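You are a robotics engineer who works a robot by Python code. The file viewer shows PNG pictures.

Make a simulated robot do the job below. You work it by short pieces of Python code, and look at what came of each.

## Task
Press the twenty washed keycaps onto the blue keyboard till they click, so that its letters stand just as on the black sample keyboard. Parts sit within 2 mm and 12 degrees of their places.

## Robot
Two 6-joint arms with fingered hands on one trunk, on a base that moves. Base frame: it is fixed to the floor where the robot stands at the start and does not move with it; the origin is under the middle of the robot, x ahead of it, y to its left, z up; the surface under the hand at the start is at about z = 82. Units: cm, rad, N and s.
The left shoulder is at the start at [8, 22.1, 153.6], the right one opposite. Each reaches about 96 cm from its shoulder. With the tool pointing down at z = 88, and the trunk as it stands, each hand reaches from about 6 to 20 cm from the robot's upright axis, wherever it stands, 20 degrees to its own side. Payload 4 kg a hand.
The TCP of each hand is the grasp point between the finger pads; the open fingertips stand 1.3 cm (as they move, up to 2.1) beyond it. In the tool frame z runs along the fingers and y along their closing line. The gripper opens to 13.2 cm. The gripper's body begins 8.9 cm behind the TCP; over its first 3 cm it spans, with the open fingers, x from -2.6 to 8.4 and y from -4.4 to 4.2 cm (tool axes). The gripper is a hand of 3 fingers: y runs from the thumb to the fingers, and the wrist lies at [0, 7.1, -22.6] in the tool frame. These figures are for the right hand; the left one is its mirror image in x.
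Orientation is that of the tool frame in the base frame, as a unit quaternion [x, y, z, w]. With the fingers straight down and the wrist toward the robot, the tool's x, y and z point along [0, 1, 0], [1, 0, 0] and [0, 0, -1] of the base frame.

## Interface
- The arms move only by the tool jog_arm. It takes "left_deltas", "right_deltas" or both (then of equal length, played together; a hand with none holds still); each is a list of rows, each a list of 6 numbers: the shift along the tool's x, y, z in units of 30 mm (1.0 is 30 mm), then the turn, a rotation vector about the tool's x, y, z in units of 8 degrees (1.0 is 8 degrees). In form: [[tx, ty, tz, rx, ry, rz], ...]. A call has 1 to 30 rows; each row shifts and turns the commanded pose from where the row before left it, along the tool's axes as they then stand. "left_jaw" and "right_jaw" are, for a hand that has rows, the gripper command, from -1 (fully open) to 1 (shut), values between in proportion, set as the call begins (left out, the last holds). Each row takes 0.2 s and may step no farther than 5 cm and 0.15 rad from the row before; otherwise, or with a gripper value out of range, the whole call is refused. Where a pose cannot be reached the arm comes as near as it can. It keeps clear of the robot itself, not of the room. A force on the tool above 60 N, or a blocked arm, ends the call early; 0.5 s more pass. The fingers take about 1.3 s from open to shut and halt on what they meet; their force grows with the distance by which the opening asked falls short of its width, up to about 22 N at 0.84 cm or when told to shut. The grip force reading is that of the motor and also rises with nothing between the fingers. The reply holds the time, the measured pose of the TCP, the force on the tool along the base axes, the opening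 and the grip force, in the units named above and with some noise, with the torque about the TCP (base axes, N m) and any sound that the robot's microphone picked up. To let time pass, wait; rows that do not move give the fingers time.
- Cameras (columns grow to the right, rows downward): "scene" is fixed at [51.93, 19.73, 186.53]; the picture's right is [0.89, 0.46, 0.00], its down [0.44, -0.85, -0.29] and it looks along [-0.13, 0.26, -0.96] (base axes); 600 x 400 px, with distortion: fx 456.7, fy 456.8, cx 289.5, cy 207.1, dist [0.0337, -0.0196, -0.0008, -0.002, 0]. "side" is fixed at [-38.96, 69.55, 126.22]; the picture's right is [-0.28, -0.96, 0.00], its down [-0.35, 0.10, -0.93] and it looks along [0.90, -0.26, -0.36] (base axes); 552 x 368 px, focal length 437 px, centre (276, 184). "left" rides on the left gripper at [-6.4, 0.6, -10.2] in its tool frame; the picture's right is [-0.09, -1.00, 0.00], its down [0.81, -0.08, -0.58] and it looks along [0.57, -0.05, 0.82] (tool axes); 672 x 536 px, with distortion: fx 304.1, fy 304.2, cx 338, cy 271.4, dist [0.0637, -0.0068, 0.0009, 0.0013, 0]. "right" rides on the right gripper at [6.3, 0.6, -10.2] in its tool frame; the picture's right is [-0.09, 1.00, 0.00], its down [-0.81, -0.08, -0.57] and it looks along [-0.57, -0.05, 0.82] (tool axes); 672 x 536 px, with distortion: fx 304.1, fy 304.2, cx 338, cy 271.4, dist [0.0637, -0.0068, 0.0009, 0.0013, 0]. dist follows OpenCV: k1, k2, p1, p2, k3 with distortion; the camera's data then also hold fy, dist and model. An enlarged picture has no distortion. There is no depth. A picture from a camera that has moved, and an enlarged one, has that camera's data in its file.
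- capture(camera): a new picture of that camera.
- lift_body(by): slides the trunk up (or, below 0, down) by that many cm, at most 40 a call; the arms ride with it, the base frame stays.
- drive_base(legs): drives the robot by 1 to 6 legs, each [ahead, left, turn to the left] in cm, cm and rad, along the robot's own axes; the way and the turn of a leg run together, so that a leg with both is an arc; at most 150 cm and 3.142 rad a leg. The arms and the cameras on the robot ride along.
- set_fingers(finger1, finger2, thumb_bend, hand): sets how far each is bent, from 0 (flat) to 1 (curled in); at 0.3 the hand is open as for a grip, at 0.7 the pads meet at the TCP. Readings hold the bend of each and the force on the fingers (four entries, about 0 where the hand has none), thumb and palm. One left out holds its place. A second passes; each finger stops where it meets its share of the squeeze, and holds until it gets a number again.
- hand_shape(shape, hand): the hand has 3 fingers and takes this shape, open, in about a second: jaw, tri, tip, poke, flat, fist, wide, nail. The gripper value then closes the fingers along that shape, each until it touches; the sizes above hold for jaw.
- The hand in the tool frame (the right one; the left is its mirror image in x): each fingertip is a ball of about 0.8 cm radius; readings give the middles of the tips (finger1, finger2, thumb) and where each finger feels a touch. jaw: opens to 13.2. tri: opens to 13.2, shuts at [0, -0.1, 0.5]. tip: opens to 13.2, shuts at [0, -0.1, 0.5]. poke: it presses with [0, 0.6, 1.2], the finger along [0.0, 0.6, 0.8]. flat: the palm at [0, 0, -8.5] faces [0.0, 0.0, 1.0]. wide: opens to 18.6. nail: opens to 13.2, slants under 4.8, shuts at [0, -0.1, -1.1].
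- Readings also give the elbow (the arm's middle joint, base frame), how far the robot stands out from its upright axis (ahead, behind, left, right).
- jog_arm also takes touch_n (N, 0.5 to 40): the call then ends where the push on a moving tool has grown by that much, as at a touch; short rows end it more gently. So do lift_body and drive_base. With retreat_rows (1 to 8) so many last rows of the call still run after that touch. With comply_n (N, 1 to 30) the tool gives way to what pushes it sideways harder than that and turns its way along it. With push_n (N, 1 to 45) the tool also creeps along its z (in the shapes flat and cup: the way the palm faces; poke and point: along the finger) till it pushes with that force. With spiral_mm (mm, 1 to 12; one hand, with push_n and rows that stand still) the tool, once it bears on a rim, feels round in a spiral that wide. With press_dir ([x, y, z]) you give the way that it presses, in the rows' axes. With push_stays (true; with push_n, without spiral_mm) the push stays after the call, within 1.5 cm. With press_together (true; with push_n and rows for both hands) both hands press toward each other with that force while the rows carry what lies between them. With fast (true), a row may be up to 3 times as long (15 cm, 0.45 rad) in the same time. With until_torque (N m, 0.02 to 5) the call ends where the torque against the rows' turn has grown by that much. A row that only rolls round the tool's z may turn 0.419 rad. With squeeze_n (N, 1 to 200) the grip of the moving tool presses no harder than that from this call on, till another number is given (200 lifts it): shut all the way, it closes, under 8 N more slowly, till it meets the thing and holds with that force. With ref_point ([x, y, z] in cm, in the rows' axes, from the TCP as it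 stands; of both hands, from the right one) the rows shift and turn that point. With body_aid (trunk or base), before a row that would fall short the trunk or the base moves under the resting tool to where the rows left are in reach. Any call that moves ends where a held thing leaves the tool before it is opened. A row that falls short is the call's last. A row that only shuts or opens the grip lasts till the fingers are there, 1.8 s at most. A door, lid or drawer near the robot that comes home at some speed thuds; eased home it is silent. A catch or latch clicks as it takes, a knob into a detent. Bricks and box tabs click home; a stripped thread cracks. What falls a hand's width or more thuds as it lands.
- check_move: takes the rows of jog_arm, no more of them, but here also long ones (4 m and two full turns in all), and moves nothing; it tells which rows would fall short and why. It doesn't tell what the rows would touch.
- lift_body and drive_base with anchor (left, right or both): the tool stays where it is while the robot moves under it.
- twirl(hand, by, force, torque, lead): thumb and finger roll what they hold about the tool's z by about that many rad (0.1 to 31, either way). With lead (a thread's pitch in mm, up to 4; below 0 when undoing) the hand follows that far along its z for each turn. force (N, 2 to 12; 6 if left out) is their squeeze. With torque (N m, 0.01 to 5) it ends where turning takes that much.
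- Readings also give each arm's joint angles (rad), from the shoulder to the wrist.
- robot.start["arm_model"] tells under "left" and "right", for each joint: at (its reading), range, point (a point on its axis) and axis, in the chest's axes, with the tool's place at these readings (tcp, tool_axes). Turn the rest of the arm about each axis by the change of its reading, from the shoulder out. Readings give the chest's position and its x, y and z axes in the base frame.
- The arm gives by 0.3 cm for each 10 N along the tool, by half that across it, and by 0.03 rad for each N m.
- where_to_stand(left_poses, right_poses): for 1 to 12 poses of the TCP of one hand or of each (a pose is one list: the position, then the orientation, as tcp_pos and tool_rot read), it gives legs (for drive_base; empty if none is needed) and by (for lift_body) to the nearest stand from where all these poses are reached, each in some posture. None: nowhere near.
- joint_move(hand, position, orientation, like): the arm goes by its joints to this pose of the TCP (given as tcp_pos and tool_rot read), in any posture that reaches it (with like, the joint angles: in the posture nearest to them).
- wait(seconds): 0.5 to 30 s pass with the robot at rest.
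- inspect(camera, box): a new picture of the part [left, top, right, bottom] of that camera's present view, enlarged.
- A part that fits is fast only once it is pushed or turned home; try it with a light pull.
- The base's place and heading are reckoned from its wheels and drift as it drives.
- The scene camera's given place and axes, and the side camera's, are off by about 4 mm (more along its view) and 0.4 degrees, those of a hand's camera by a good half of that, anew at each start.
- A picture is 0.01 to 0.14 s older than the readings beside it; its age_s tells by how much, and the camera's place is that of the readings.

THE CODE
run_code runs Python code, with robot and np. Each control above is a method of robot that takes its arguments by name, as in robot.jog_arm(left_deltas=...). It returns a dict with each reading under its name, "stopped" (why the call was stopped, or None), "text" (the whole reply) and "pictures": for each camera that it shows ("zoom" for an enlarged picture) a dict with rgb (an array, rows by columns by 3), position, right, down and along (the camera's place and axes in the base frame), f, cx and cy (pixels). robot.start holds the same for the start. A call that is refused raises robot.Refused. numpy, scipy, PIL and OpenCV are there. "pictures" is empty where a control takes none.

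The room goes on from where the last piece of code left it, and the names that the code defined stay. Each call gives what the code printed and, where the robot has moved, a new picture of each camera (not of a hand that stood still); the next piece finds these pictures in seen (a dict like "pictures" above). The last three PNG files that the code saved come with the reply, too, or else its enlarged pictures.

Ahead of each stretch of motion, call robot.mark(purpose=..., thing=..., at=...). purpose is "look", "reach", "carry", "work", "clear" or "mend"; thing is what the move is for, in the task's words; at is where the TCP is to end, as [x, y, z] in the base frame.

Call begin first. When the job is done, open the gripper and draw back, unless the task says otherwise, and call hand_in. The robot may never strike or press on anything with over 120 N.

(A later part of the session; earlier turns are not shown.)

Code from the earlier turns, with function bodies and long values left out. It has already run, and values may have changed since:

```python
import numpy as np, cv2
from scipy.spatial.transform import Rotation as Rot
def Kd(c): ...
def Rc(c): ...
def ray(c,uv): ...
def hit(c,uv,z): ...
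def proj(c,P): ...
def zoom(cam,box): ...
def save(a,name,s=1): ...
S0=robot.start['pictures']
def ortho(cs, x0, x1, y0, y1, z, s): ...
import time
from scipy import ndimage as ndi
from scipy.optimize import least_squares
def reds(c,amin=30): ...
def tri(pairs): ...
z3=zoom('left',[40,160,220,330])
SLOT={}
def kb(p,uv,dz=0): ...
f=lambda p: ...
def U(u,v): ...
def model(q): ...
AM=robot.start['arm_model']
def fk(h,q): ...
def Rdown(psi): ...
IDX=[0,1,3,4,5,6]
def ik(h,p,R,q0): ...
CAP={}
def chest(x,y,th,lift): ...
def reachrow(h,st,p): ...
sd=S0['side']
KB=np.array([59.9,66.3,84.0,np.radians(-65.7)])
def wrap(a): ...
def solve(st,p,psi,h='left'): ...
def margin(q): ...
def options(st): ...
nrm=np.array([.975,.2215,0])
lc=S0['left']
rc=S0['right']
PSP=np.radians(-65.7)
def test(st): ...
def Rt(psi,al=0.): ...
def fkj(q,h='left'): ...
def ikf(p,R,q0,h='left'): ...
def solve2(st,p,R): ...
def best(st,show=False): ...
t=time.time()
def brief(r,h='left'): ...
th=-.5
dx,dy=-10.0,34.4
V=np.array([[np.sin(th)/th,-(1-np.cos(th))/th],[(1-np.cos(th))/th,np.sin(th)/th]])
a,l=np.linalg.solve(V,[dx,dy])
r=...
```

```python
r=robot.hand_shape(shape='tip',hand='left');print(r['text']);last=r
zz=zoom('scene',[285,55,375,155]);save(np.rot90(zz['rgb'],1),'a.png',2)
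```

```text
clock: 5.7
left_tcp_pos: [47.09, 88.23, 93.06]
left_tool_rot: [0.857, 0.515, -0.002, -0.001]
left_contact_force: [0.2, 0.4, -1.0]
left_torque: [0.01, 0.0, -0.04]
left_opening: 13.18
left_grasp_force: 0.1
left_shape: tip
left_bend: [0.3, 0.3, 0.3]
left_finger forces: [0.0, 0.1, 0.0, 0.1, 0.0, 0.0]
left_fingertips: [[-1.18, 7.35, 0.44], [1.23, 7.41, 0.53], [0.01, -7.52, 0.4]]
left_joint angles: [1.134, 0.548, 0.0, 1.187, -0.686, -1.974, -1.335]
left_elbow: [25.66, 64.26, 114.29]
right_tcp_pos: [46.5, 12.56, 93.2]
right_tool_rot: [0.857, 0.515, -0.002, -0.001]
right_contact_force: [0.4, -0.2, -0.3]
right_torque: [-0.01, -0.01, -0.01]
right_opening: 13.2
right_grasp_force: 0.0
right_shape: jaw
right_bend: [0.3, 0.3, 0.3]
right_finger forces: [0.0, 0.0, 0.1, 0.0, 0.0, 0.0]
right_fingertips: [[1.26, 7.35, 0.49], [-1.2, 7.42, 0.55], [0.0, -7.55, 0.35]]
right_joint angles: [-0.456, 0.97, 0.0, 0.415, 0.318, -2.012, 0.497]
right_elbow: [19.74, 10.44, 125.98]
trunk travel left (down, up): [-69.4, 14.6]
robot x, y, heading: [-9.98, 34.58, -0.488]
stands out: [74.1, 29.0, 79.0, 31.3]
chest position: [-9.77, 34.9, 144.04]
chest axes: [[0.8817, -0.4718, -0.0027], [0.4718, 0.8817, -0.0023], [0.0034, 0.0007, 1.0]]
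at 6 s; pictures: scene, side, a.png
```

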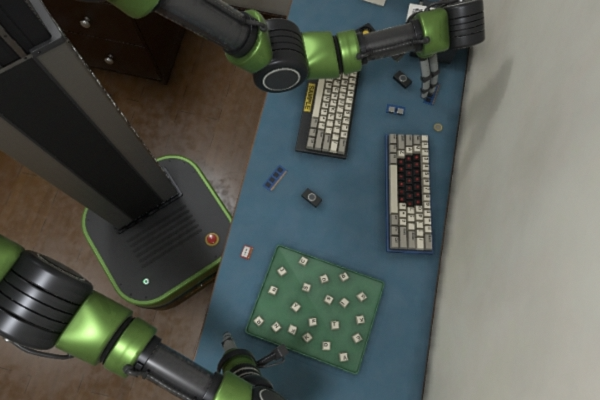

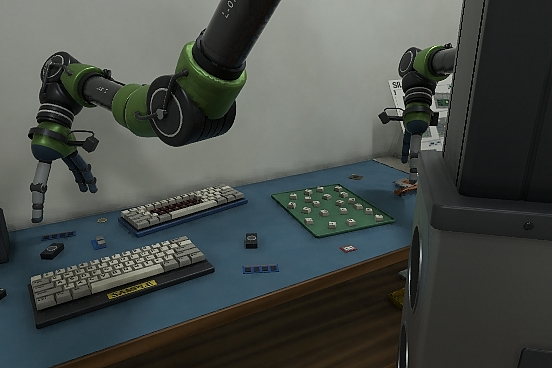

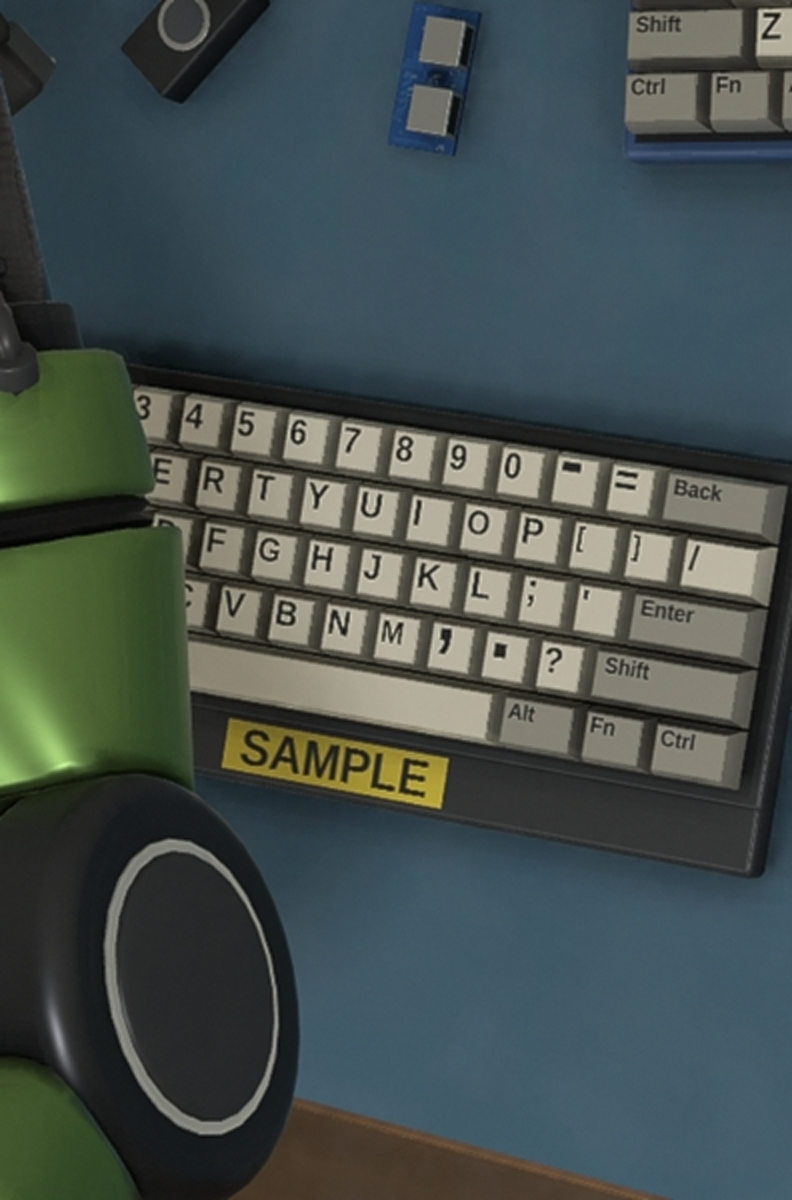

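```python
def pose(r,h='left'): return np.array(r[h+'_tcp_pos'],float),Rot.from_quat(r[h+'_tool_rot']).as_matrix()
def rows_of(p,R,path):
    out=[]
    for p2,R2 in path:
        out.append([float(x) for x in np.r_[R.T@(p2-p)/3.0,Rot.from_matrix(R.T@R2).as_rotvec()/np.radians(8)]]);p,R=p2,R2
    return out
def ease(n):
    t=np.arange(1,n+1)/n
    return .5*t+.5*(3*t*t-2*t**3)
def line(p,R,p2,R2,n):
    w=Rot.from_matrix(R.T@R2).as_rotvec()
    return [(p+(np.array(p2)-p)*t,R@Rot.from_rotvec(w*t).as_matrix()) for t in ease(n)]
def jawfor(op): return float(1-2*op/13.2)
p,R=pose(last);pr,Rr_=pose(last,'right')
n=10
tl=np.array([58.5,65.0,90.5])
rl=rows_of(p,R,line(p,R,tl,Rdown(PSP),n))
shr=np.array([-13.7,11.5,0])
rr=rows_of(pr,Rr_,[(shr+Rot.from_euler('z',-.5*t).apply(pr-shr)+[0,0,0],Rot.from_euler('z',-.5*t).as_matrix()@Rr_) for t in ease(n)])
print(robot.check_move(left_deltas=rl,right_deltas=rr)['text'])
robot.mark(purpose='reach',thing='keycaps on the tray',at=tl.tolist())
r=robot.jog_arm(left_deltas=rl,right_deltas=rr,left_jaw=jawfor(2.6));print(r['text']);last=r
```

```text
every row is in reach
left fingertips at the last pose, as now bent (base frame): [[60.4, 57.7, 90.2], [62.5, 58.7, 90.2], [55.3, 71.8, 90.3]]
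right fingertips at the last pose, as now bent (base frame): [[44.4, -21.9, 92.9], [42.4, -23.3, 92.9], [35.2, -10.1, 93.0]]
clock: 9.0
left_tcp_pos: [58.36, 64.96, 90.82]
left_tool_rot: [0.978, 0.211, -0.001, 0.0]
left_contact_force: [0.3, -1.1, 1.1]
left_torque: [-0.01, -0.03, 0.03]
left_opening: 2.63
left_grasp_force: 0.0
left_shape: tip
left_bend: [0.62, 0.62, 0.63]
left_finger forces: [0.1, 0.0, 0.0, 0.0, 0.0, 0.1]
left_fingertips: [[-1.25, 2.1, 0.54], [1.27, 2.04, 0.51], [0.05, -2.21, 0.38]]
left_joint angles: [0.642, 0.456, 0.0, 1.267, -0.702, -1.862, -1.457]
left_elbow: [27.17, 53.61, 112.48]
right_tcp_pos: [39.7, -16.49, 93.33]
right_tool_rot: [0.958, 0.288, -0.001, -0.002]
right_contact_force: [-1.4, 0.0, -0.2]
right_torque: [0.04, 0.0, 0.02]
right_opening: 13.2
right_grasp_force: 0.0
right_shape: jaw
right_bend: [0.3, 0.3, 0.3]
right_finger forces: [0.0, 0.0, 0.1, 0.1, 0.0, 0.0]
right_fingertips: [[1.26, 7.35, 0.49], [-1.2, 7.42, 0.55], [0.0, -7.55, 0.35]]
right_joint angles: [0.047, 0.979, 0.0, 0.4, 0.314, -2.007, 0.49]
right_elbow: [14.89, -5.38, 126.24]
left joints allow a turn about the tool's z of: [1.571, -0.175]
right joints allow a turn about the tool's z of: [2.443, 0.0]
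trunk travel left (down, up): [-69.4, 14.6]
robot x, y, heading: [-9.98, 34.58, -0.488]
stands out: [80.2, 29.0, 63.7, 30.3]
chest position: [-9.64, 34.7, 144.06]
chest axes: [[0.8817, -0.4719, -0.0034], [0.4719, 0.8817, -0.0008], [0.0034, -0.0008, 1.0]]
at 9 s; pictures: scene, right, left, side
```

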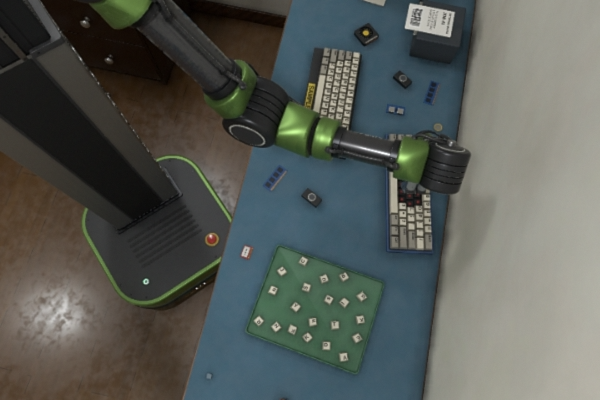

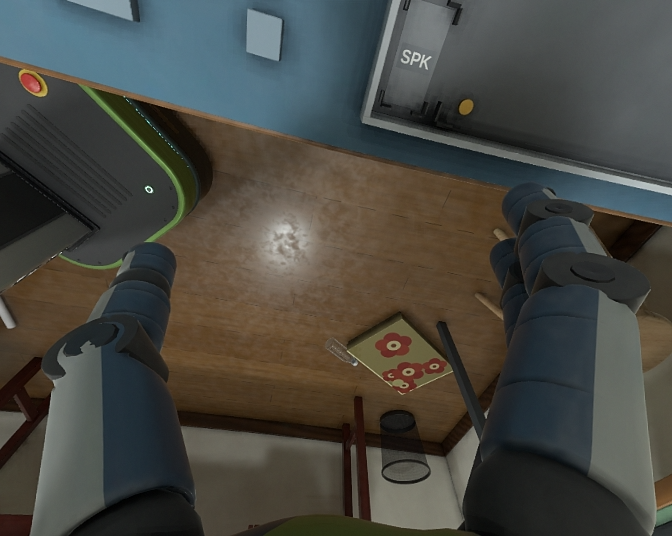

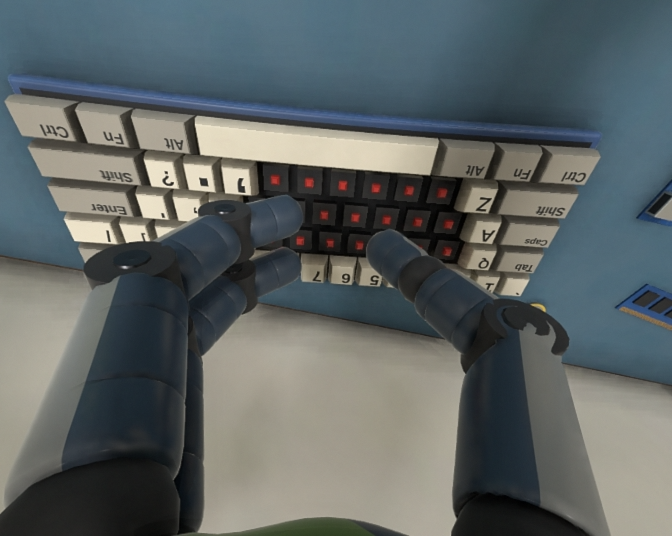

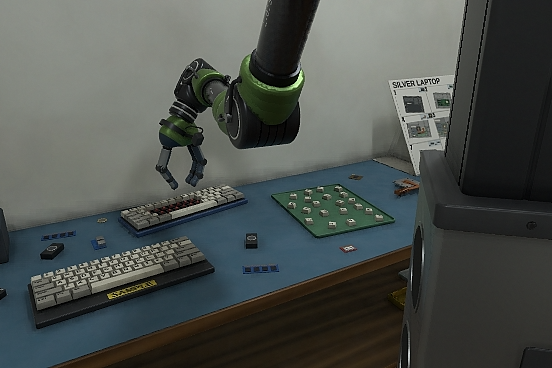

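```python
VIEWS=[]
def snap(boxes,tag=''):
    out=[]
    for b in boxes:
        rr=robot.inspect(camera='left',box=[float(x) for x in b]);out.append(rr['pictures']['zoom'])
    return out,rr
zs_,rr=snap([[240,160,464,300],[250,180,362,290],[330,180,442,290]])
print(rr.keys());print({a:b for a,b in zs_[0].items() if a!='rgb'});print({a:b for a,b in seen['left'].items() if a!='rgb'})
V0=dict(z=zs_,full=seen['left'],r=last)
save(zs_[0]['rgb'],'a.png',2);save(zs_[1]['rgb'],'b.png',2)
save(zoom('side',[145,140,225,200])['rgb'],'c.png',2)
```

```text
dict_keys(['stopped', 'text', '4.91 times; it has an f, cx and cy of its own', 'pictures'])
{'position': array([ 52.9 ,  61.82, 100.98]), 'right': array([-0.495,  0.869, -0.001]), 'down': array([0.712, 0.406, 0.574]), 'along': array([ 0.499,  0.283, -0.819]), 'f': 921.0, 'cx': 295.0, 'cy': 392.9, 'age_s': 0.029}
{'position': array([ 52.9 ,  61.82, 100.98]), 'right': array([-0.495,  0.869, -0.001]), 'down': array([0.712, 0.406, 0.574]), 'along': array([ 0.499,  0.283, -0.819]), 'f': 304.1, 'cx': 338.0, 'cy': 271.4, 'fy': 304.2, 'dist': array([ 0.064, -0.007,  0.001,  0.001,  0.   ]), 'model': 'radial', 'age_s': 0.029}
at 9 s; pictures: a.png, b.png, c.png
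```

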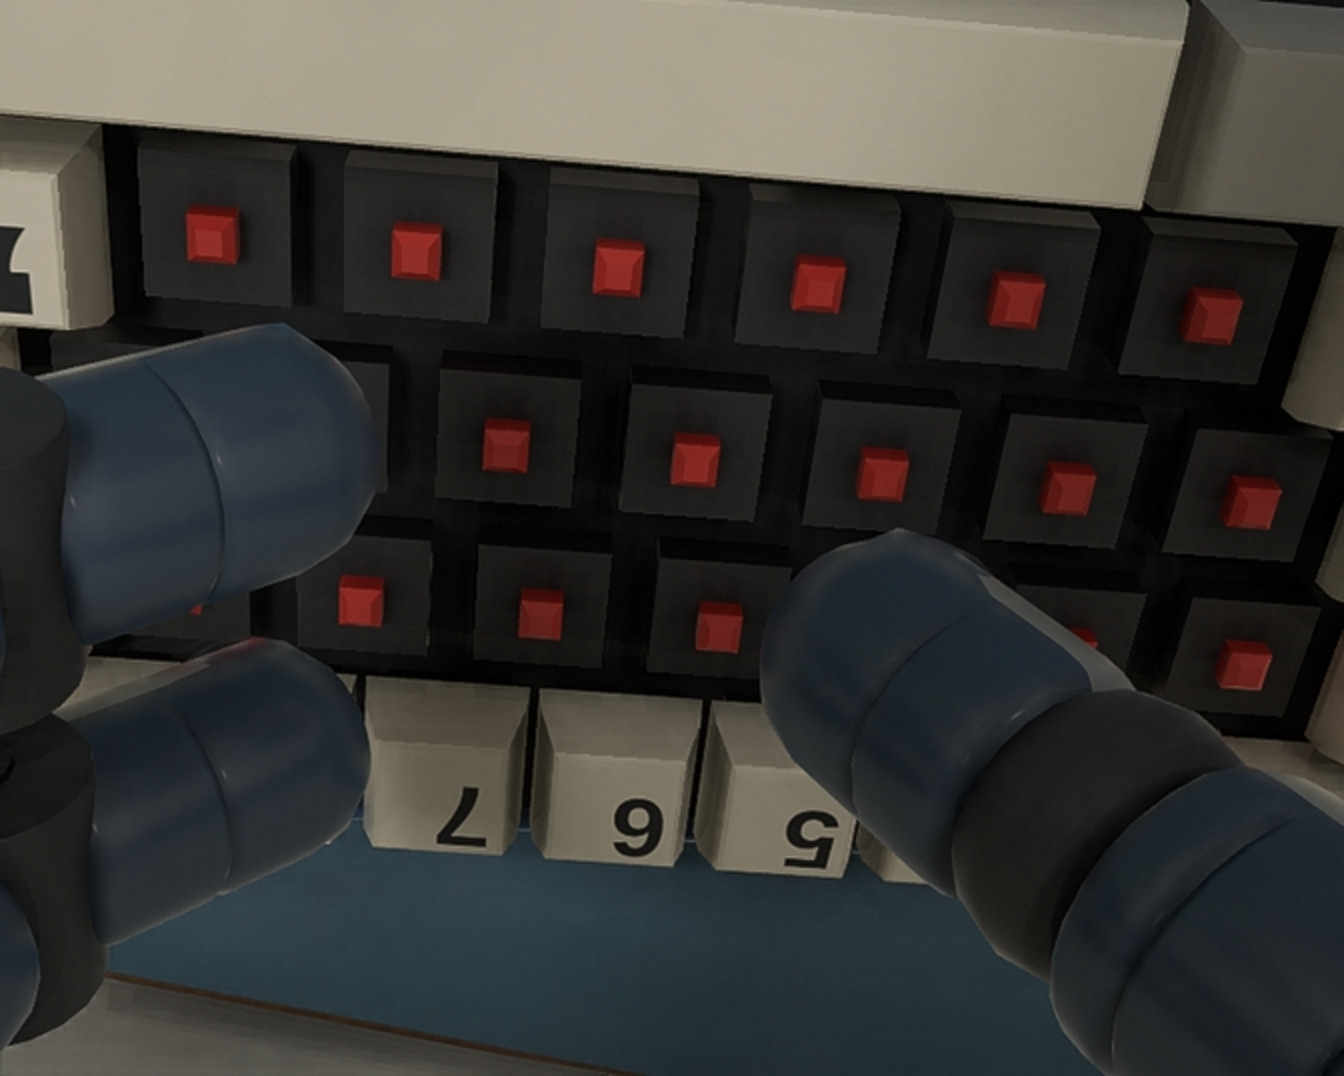

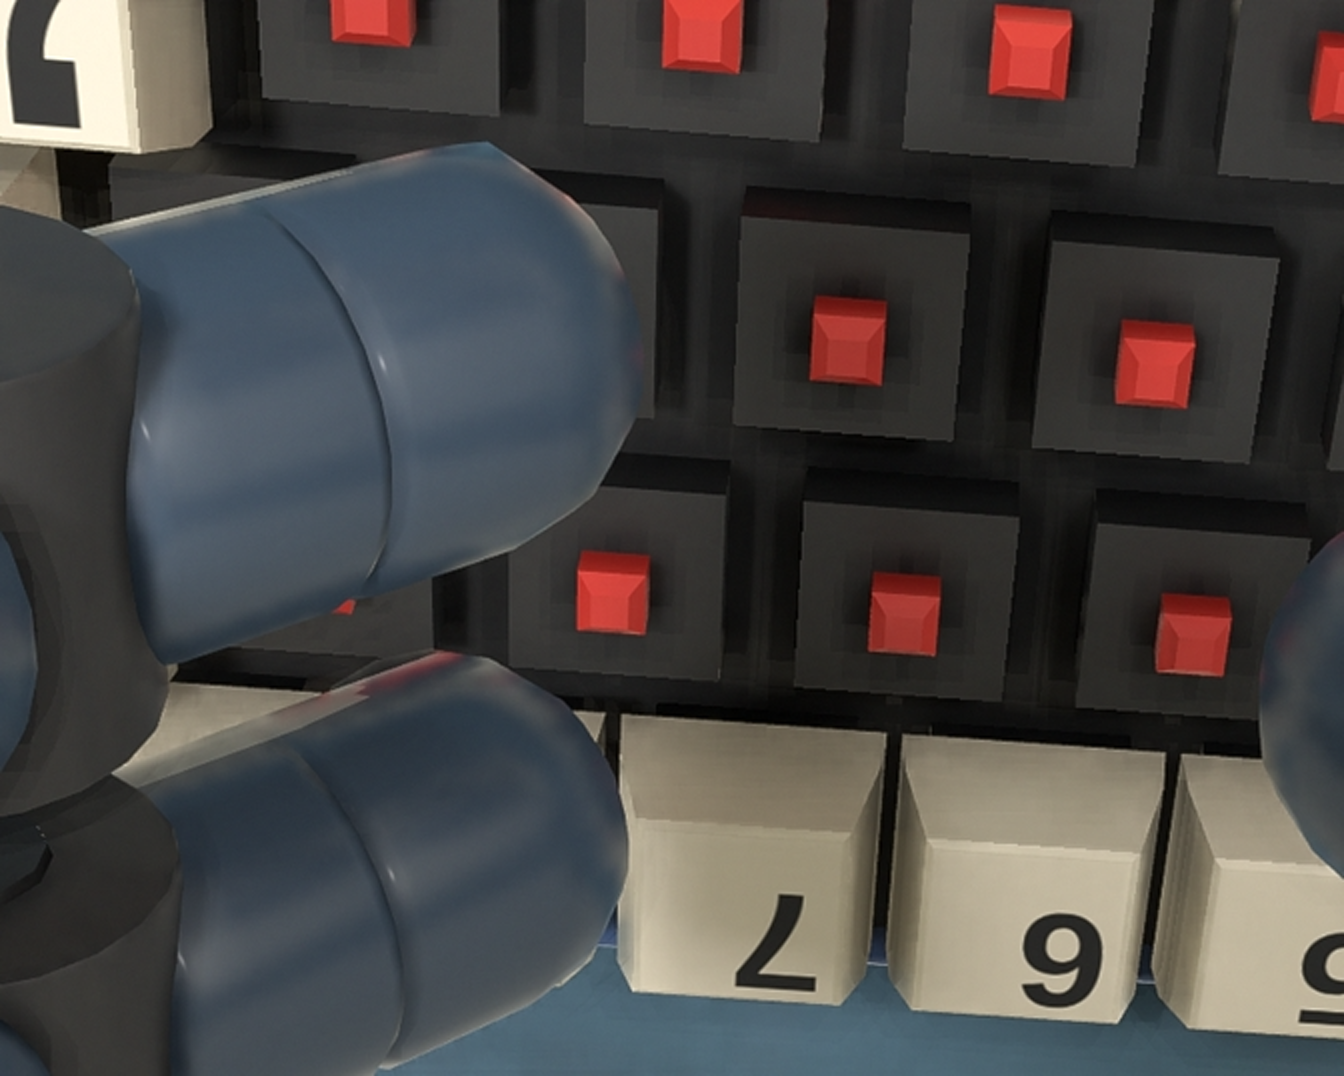

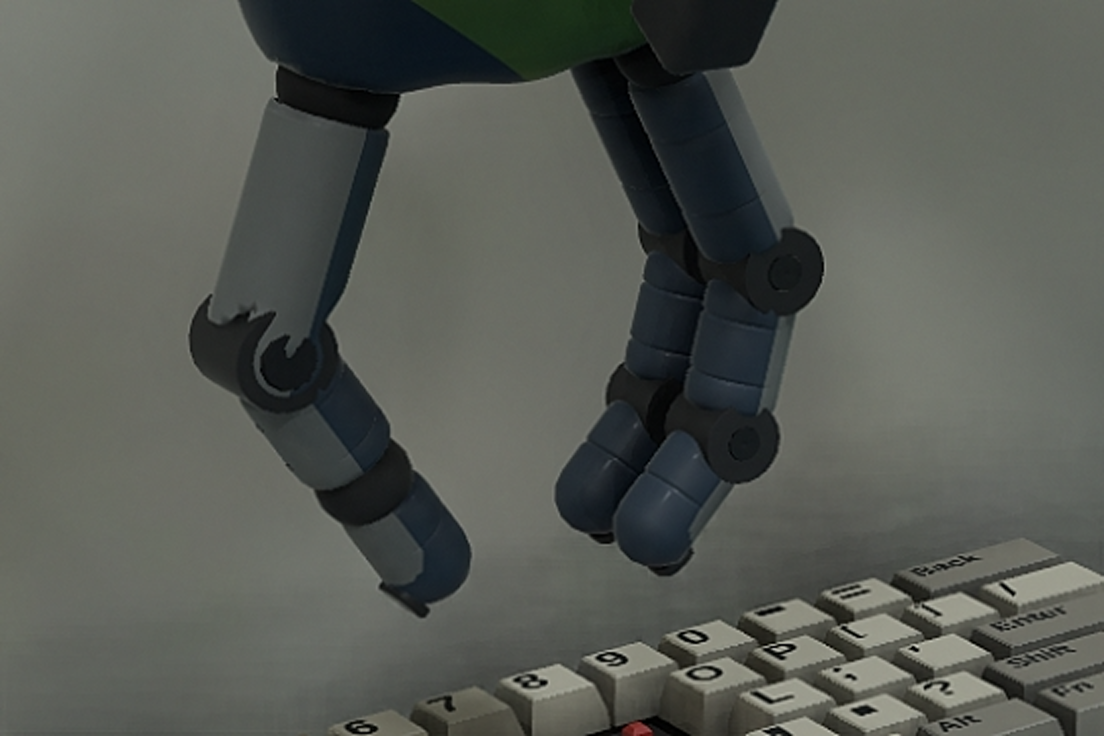

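```python
p,R=pose(last)
c=V0['full'];
CT0=R.T@(c['position']-p);CR0=Rc(c)@R
print(CT0,CR0)
def toolcam(c,ct=None,cr=None):
    d=dict(c);ct=CT0 if ct is None else ct;cr=CR0 if cr is None else cr
    d['position']=ct;d['right'],d['down'],d['along']=cr;return d
def sphere_outline(c,P,rad):
    v=np.array(P)-c['position'];D=np.linalg.norm(v);v/=D
    a=np.cross(v,[0,1,0]);a/=np.linalg.norm(a);b=np.cross(v,a);t=np.linspace(0,2*np.pi,60)
    s=rad/D;cc=np.sqrt(1-s*s)
    return proj(c,c['position']+D*(cc*v+s*(np.outer(np.cos(t),a)+np.outer(np.sin(t),b))))
def draw(im,pts,s,col,closed=True):
    cv2.polylines(im,[np.round((np.array(pts)+.5)*s*16-8).astype(np.int32)],closed,col,1,cv2.LINE_AA,4)
z=toolcam(V0['z'][0]);im=cv2.resize(np.ascontiguousarray(z['rgb']),None,fx=2,fy=2,interpolation=cv2.INTER_CUBIC)
for t_ in last['left_fingertips']: draw(im,sphere_outline(z,t_,.8),2,(255,255,0))
save(np.clip(im*1.4,0,255),'a.png')
z=V0['z'][0];rk0=reds(z,300);print(rk0)
P=hit(z,rk0[:,:2],84.0)
ids=[];
for q in P:
    dd={k:np.linalg.norm(kb(KB,SLOT[k])[0][:2]-q[:2]) for k in SLOT};k=min(dd,key=dd.get);ids.append(k);print(k,q,round(dd[k],2))
```

```text
[ -6.289   0.605 -10.148] [[-0.093 -0.996  0.002]
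 [ 0.814 -0.077 -0.575]
 [ 0.573 -0.052  0.818]]
[[105.698 117.086 744.     92.    119.    103.    132.   ]
 [207.585 125.236 721.    195.    220.    111.    140.   ]
 [308.693 133.455 690.    296.    322.    119.    148.   ]
 [408.619 141.761 690.    395.    422.    128.    156.   ]
 [507.888 149.814 668.    494.    522.    136.    164.   ]
 [606.631 158.177 604.    593.    621.    145.    171.   ]
 [252.675 222.573 557.    241.    264.    210.    235.   ]
 [347.22  229.871 596.    335.    359.    217.    243.   ]
 [440.917 236.945 599.    428.    454.    224.    250.   ]
 [534.295 244.488 559.    521.    547.    232.    257.   ]
 [626.397 251.584 536.    613.    640.    238.    264.   ]
 [179.879 300.142 563.    169.    191.    287.    313.   ]
 [270.002 307.234 492.    259.    281.    295.    319.   ]
 [359.156 313.557 508.    348.    370.    302.    326.   ]
 [622.45  332.643 493.    609.    635.    321.    344.   ]]
M [59.542 61.529 84.   ] 0.68
N [58.74  63.246 84.   ] 0.69
B [57.939 64.967 84.   ] 0.69
V [57.143 66.688 84.   ] 0.7
C [56.34  68.413 84.   ] 0.71
X [55.538 70.151 84.   ] 0.73
H [60.058 64.907 84.   ] 0.71
G [59.26  66.626 84.   ] 0.72
F [58.458 68.345 84.   ] 0.73
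D [57.66 70.08 84.  ] 0.74
S [56.859 71.804 84.   ] 0.75
U [62.371 64.41  84.   ] 0.73
Y [61.582 66.138 84.   ] 0.73
T [60.78  67.856 84.   ] 0.74
W [58.375 73.026 84.   ] 0.77
at 9 s; pictures: a.png
```

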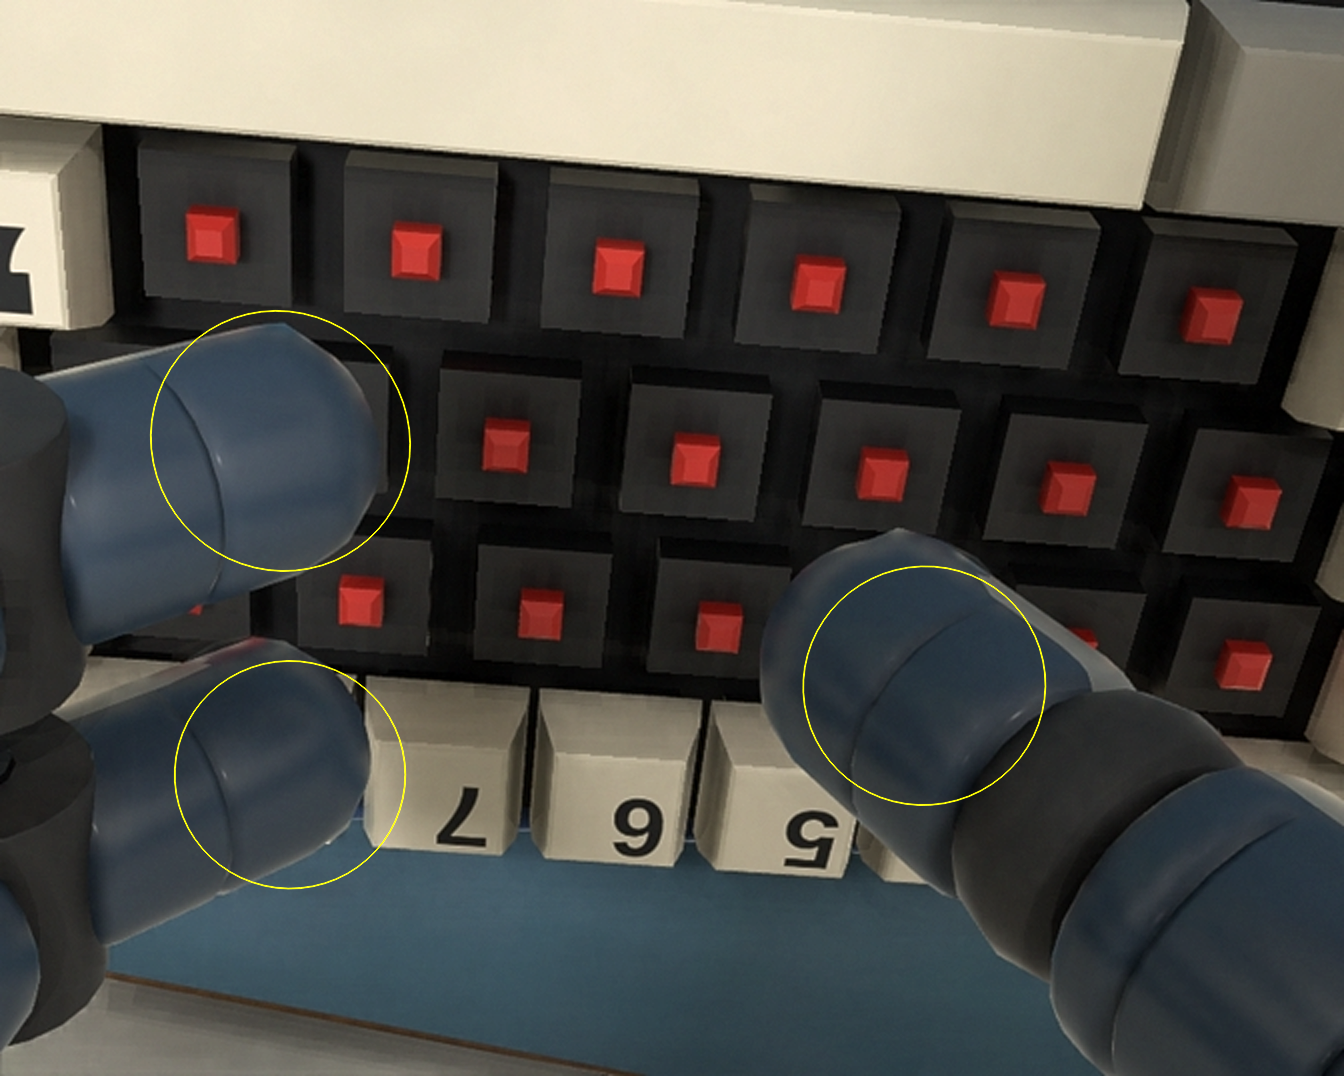

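```python
CT0=np.array([-6.4,.57,-10.16])
ct=CT0+[0,-.23,0]
op=robot.start['pictures']['left'];tips_open=robot.start['left_fingertips']
def crop_overlay(c,tips,box,s,ct,rad=.82,g=1.5):
    z=toolcam(c,ct);im=cv2.resize(np.ascontiguousarray(c['rgb'][box[1]:box[3],box[0]:box[2]]),None,fx=s,fy=s,interpolation=cv2.INTER_CUBIC)
    im=np.clip(im*g,0,255).astype(np.uint8)
    for t_ in tips: draw(im,sphere_outline(z,t_,rad)-box[:2],s,(255,255,0))
    return im
A=crop_overlay(op,tips_open,[90,170,190,300],7,ct);B=crop_overlay(op,tips_open,[475,205,575,335],7,ct)
save(np.hstack([A,B]),'a.png')
save(crop_overlay(V0['z'][0],last['left_fingertips'],[40,140,560,480],2.5,ct),'b.png')
save(crop_overlay(z3,tips_open,[200,30,520,420],2.5,ct),'c.png')
```

```text
at 9 s; pictures: a.png, b.png, c.png
```

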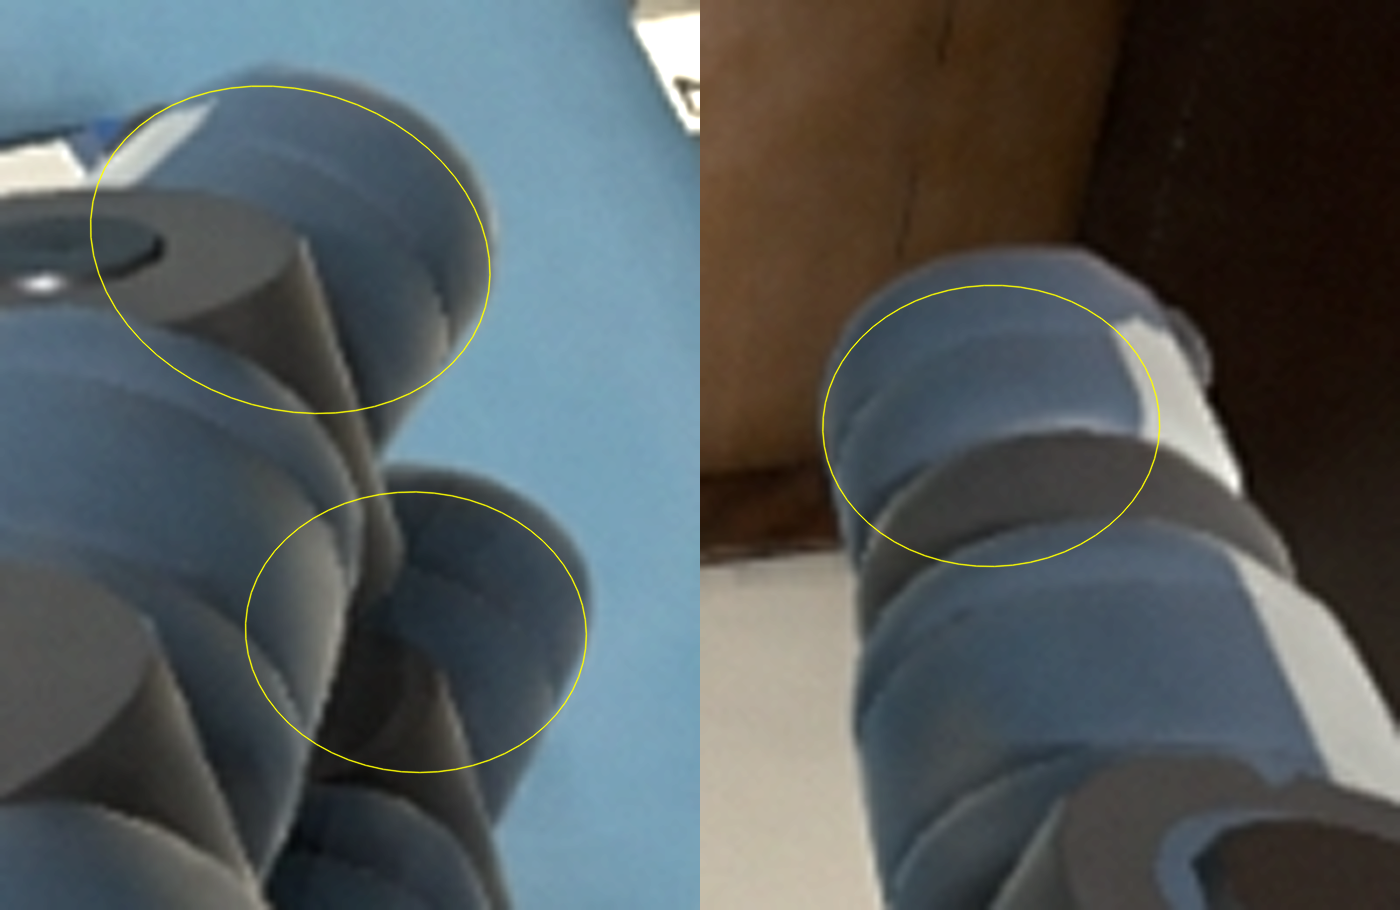

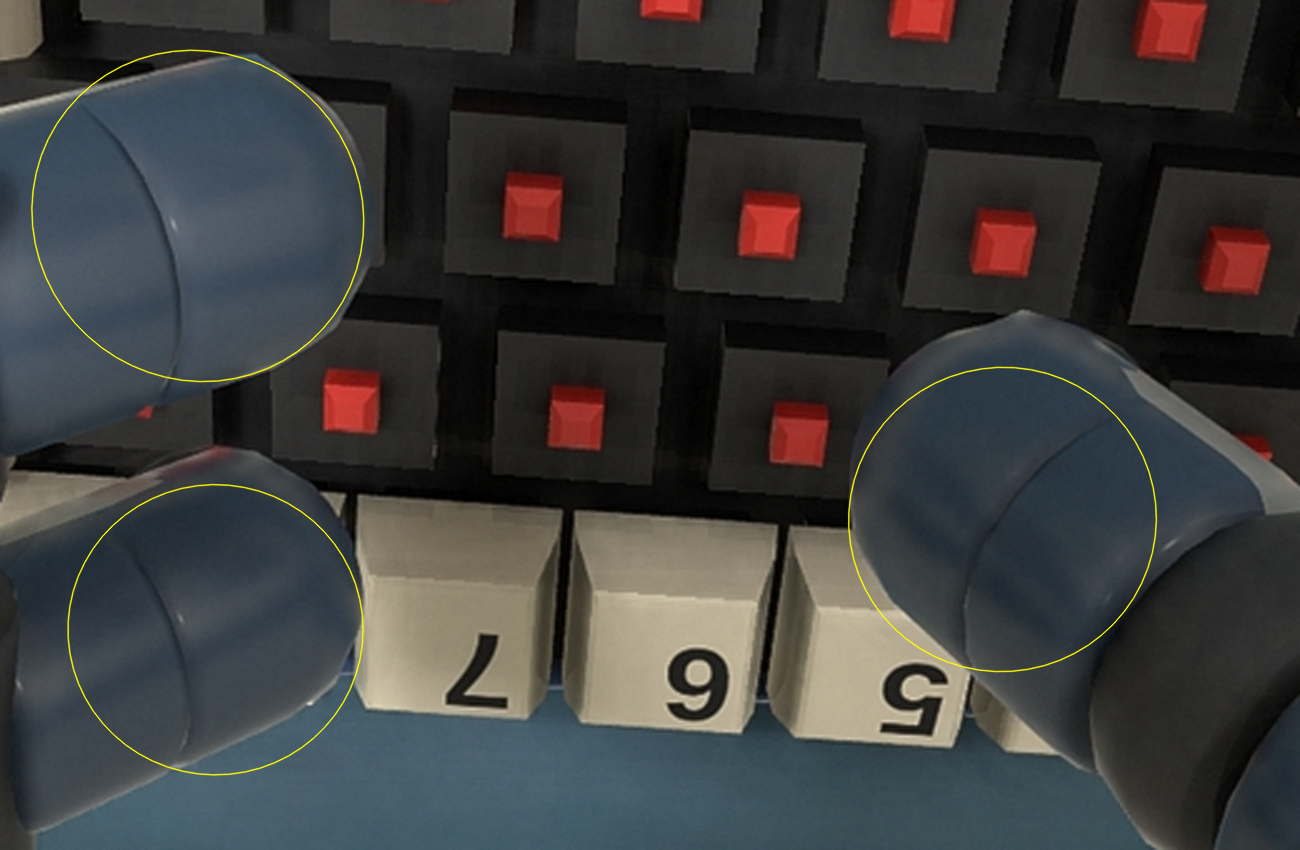

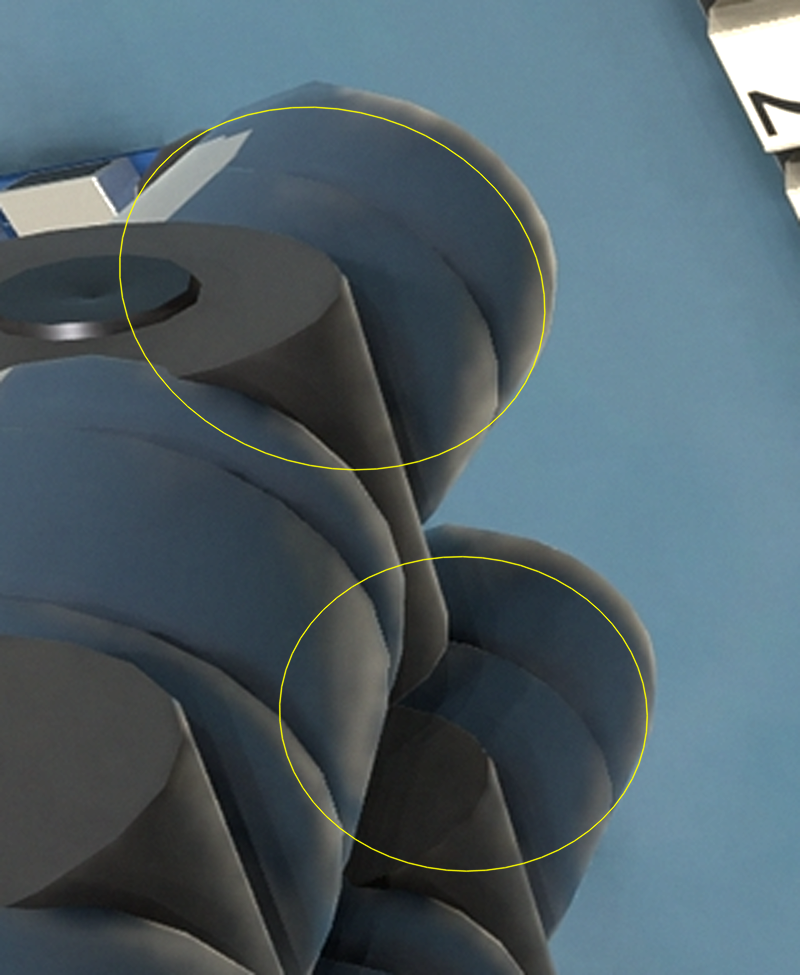

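```python
CT=np.array([-6.26,.34,-10.16]);CR=CR0.copy()
def worldcam(c,r):
    p,R=pose(r);d=dict(c);d['position']=p+R@CT;d['right'],d['down'],d['along']=CR@R.T;return d
def pj(c,P):  # pinhole, enlarged pictures
    Q=(np.asarray(P,float).reshape(-1,3)-c['position'])@np.array([c['right'],c['down'],c['along']]).T
    return Q[:,:2]/Q[:,2:]*c['f']+[c['cx'],c['cy']]
def T6(x): return np.array(x[:3]),Rot.from_euler('ZYX',[x[3],x[4],x[5]]).as_matrix()
def app(x,P):
    t,R=T6(x);return np.asarray(P,float).reshape(-1,3)@R.T+t
SQ=np.array([[-1,-1],[1,-1],[1,1],[-1,1.]])
def ring(uv,h,z): return np.c_[np.array(uv)+SQ*h,np.full(4,z)]
# keyboard frame: z=0 on the seated caps' tops
STEM=dict(h=.235,zs=-.70,zb=-.99,ht=.14,zt=-.59)
def stem_pts(uv): return np.r_[ring(uv,STEM['h'],STEM['zs']),ring(uv,STEM['h'],STEM['zb']),ring(uv,STEM['ht'],STEM['zt'])]
def hullc(p):
    h=cv2.convexHull((p*10).astype(np.float32));m=cv2.moments(h);return np.array([m['m10'],m['m01']])/m['m00']/10,m['m00']/100
def redblobs(c):
    a=c['rgb'].astype(float);s=a[...,0]-(a[...,1]+a[...,2])/2
    m=(s>22)&(a[...,0]>1.6*a[...,1]);l,n=ndi.label(m);out=[]
    for i,sl in enumerate(ndi.find_objects(l)):
        yy,xx=np.nonzero(l[sl]==i+1)
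        if len(xx)>100: out.append([xx.mean()+sl[1].start,yy.mean()+sl[0].start,len(xx)])
    return np.array(out)
z=worldcam(V0['z'][0],V0['r']);rb=redblobs(z)
x0=np.array([59.26,66.6,84.7,np.radians(-65.3),0,0])
ob={}
for k in SLOT:
    cc,ar=hullc(pj(z,app(x0,stem_pts(SLOT[k]))));j=np.argmin(np.linalg.norm(rb[:,:2]-cc,axis=1))
    if np.linalg.norm(rb[j,:2]-cc)<15 and rb[j,2]>.7*ar: ob[k]=rb[j];print(k,rb[j],round(ar))
def f(x): return np.concatenate([hullc(pj(z,app(x,stem_pts(SLOT[k]))))[0]-ob[k][:2] for k in ob])
r=least_squares(f,x0,diff_step=None,x_scale=[1,1,1,.1,.1,.1],jac=lambda x:np.array([(f(x+d)-f(x-d))/(2*np.linalg.norm(d)) for d in np.diag([.01,.01,.01,.001,.001,.001])]).T)
print(r.x,np.degrees(r.x[3:]),r.fun.std());KX=r.x.copy()
z=worldcam(V0['z'][1],V0['r']);im=cv2.resize(np.ascontiguousarray(z['rgb'][200:536,250:672]),None,fx=3,fy=3,interpolation=cv2.INTER_CUBIC)
for uv in (U(7.5,0),U(6.5,0),U(5.5,0)):
    draw(im,pj(z,app(KX,ring(uv,.69,0)))-[250,200],3,(255,0,0));draw(im,pj(z,app(KX,ring(uv,.905,-.965)))-[250,200],3,(0,255,0))
for k in 'UYT':
    draw(im,pj(z,app(KX,ring(SLOT[k],STEM['h'],STEM['zs'])))-[250,200],3,(0,255,255));draw(im,pj(z,app(KX,ring(SLOT[k],STEM['ht'],STEM['zt'])))-[250,200],3,(0,255,255));draw(im,pj(z,app(KX,ring(SLOT[k],.69,STEM['zb'])))-[250,200],3,(0,255,255))
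save(im,'a.png')
```

```text
W [621.345 332.288 621.   ] 658
S [625.073 250.944 683.   ] 741
[59.213 66.874 84.77  -1.135  0.005 -0.004] [-65.007   0.294  -0.243] 7.231217756698275e-06
at 9 s; pictures: a.png
```

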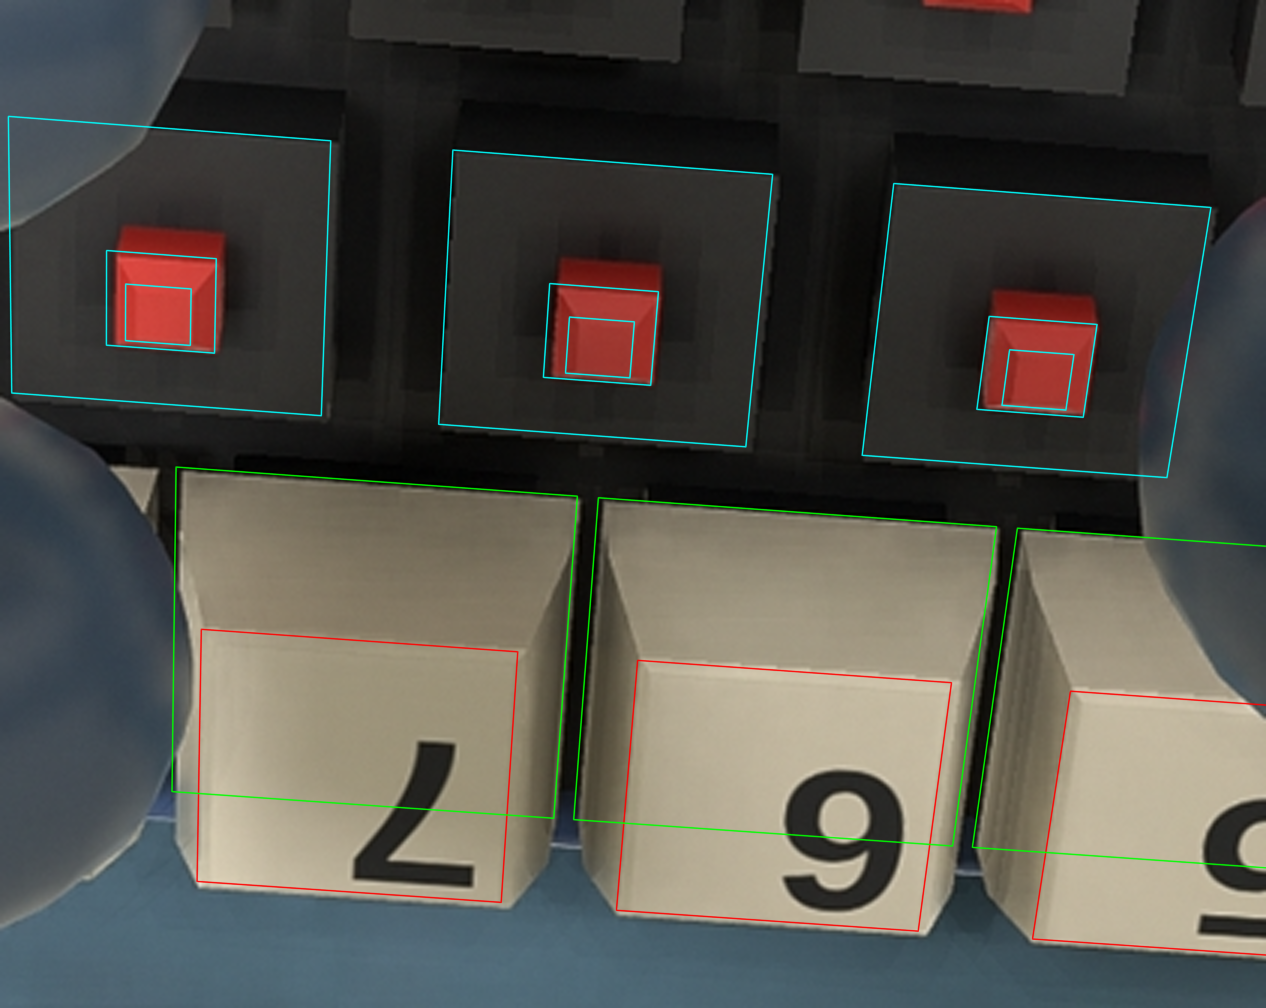

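```python
def numjac(f,steps):
    return lambda x:np.array([(f(x+d)-f(x-d))/(2*np.linalg.norm(d)) for d in np.diag(steps)]).T
STEM=dict(h=.225,zs=-.70,zb=-.99,ht=.135,zt=-.59)
z=worldcam(V0['z'][0],V0['r'])
for it in range(2):
    ob={}
    for k in SLOT:
        cc,ar=hullc(pj(z,app(KX,stem_pts(SLOT[k]))));j=np.argmin(np.linalg.norm(rb[:,:2]-cc,axis=1))
        if np.linalg.norm(rb[j,:2]-cc)<20 and rb[j,2]>.7*ar: ob[k]=np.r_[rb[j],ar]
    def f(x): return np.concatenate([hullc(pj(z,app(x,stem_pts(SLOT[k]))))[0]-ob[k][:2] for k in ob])
    r=least_squares(f,KX,jac=numjac(f,[.01,.01,.01,.001,.001,.001]));KX=r.x.copy()
    print(len(ob),r.x,np.degrees(r.x[3:]),r.fun.std(),np.mean([o[2]/o[3] for o in ob.values()]))
z=worldcam(V0['z'][1],V0['r']);im=cv2.resize(np.ascontiguousarray(z['rgb'][200:536,250:672]),None,fx=3,fy=3,interpolation=cv2.INTER_CUBIC)
for uv in (U(7.5,0),U(6.5,0),U(5.5,0)):
    draw(im,pj(z,app(KX,ring(uv,.69,0)))-[250,200],3,(255,0,0));draw(im,pj(z,app(KX,ring(uv,.9,-.965)))-[250,200],3,(0,255,0))
for k in 'UYT':
    draw(im,pj(z,app(KX,ring(SLOT[k],STEM['h'],STEM['zs'])))-[250,200],3,(0,255,255));draw(im,pj(z,app(KX,ring(SLOT[k],STEM['ht'],STEM['zt'])))-[250,200],3,(0,255,255));draw(im,pj(z,app(KX,ring(SLOT[k],.69,STEM['zb'])))-[250,200],3,(0,255,255))
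save(im,'a.png')
# more reference pictures from this place
refs,_=snap([[u0,v0,u0+112,v0+89] for v0 in (130,205) for u0 in (130,220,310,400,470)])
V0['refs']=refs
def orthoK(cs,X,u0,u1,v0,v1,zz,s):
    H=int(round((v1-v0)*s));W=int(round((u1-u0)*s))
    UU,VV=np.meshgrid(u0+(np.arange(W)+.5)/s,v1-(np.arange(H)+.5)/s)
    P=app(X,np.c_[UU.ravel(),VV.ravel(),np.full(UU.size,zz)]);out=np.zeros((H,W,3));wt=np.zeros((H,W))
    for c in cs:
        q=pj(c,P).astype(np.float32);u=q[:,0].reshape(H,W);v=q[:,1].reshape(H,W);h,w=c['rgb'].shape[:2]
        m=((u>1)&(v>1)&(u<w-2)&(v<h-2)).astype(float)
        out+=cv2.remap(np.ascontiguousarray(c['rgb']),u,v,cv2.INTER_LINEAR)*m[...,None];wt+=m
    return out/np.maximum(wt,1)[...,None]
save(orthoK([worldcam(c,V0['r']) for c in refs],KX,-12,12,-5.5,5.5,0,60),'b.png')
```

```text
15 [59.213 66.907 84.753 -1.136 -0.001 -0.002] [-65.093  -0.053  -0.095] 0.06986888764095087 1.0197356196687342
15 [59.213 66.907 84.753 -1.136 -0.001 -0.002] [-65.093  -0.053  -0.095] 0.06986888764095087 1.0226882646866648
at 9 s; pictures: a.png, b.png
```

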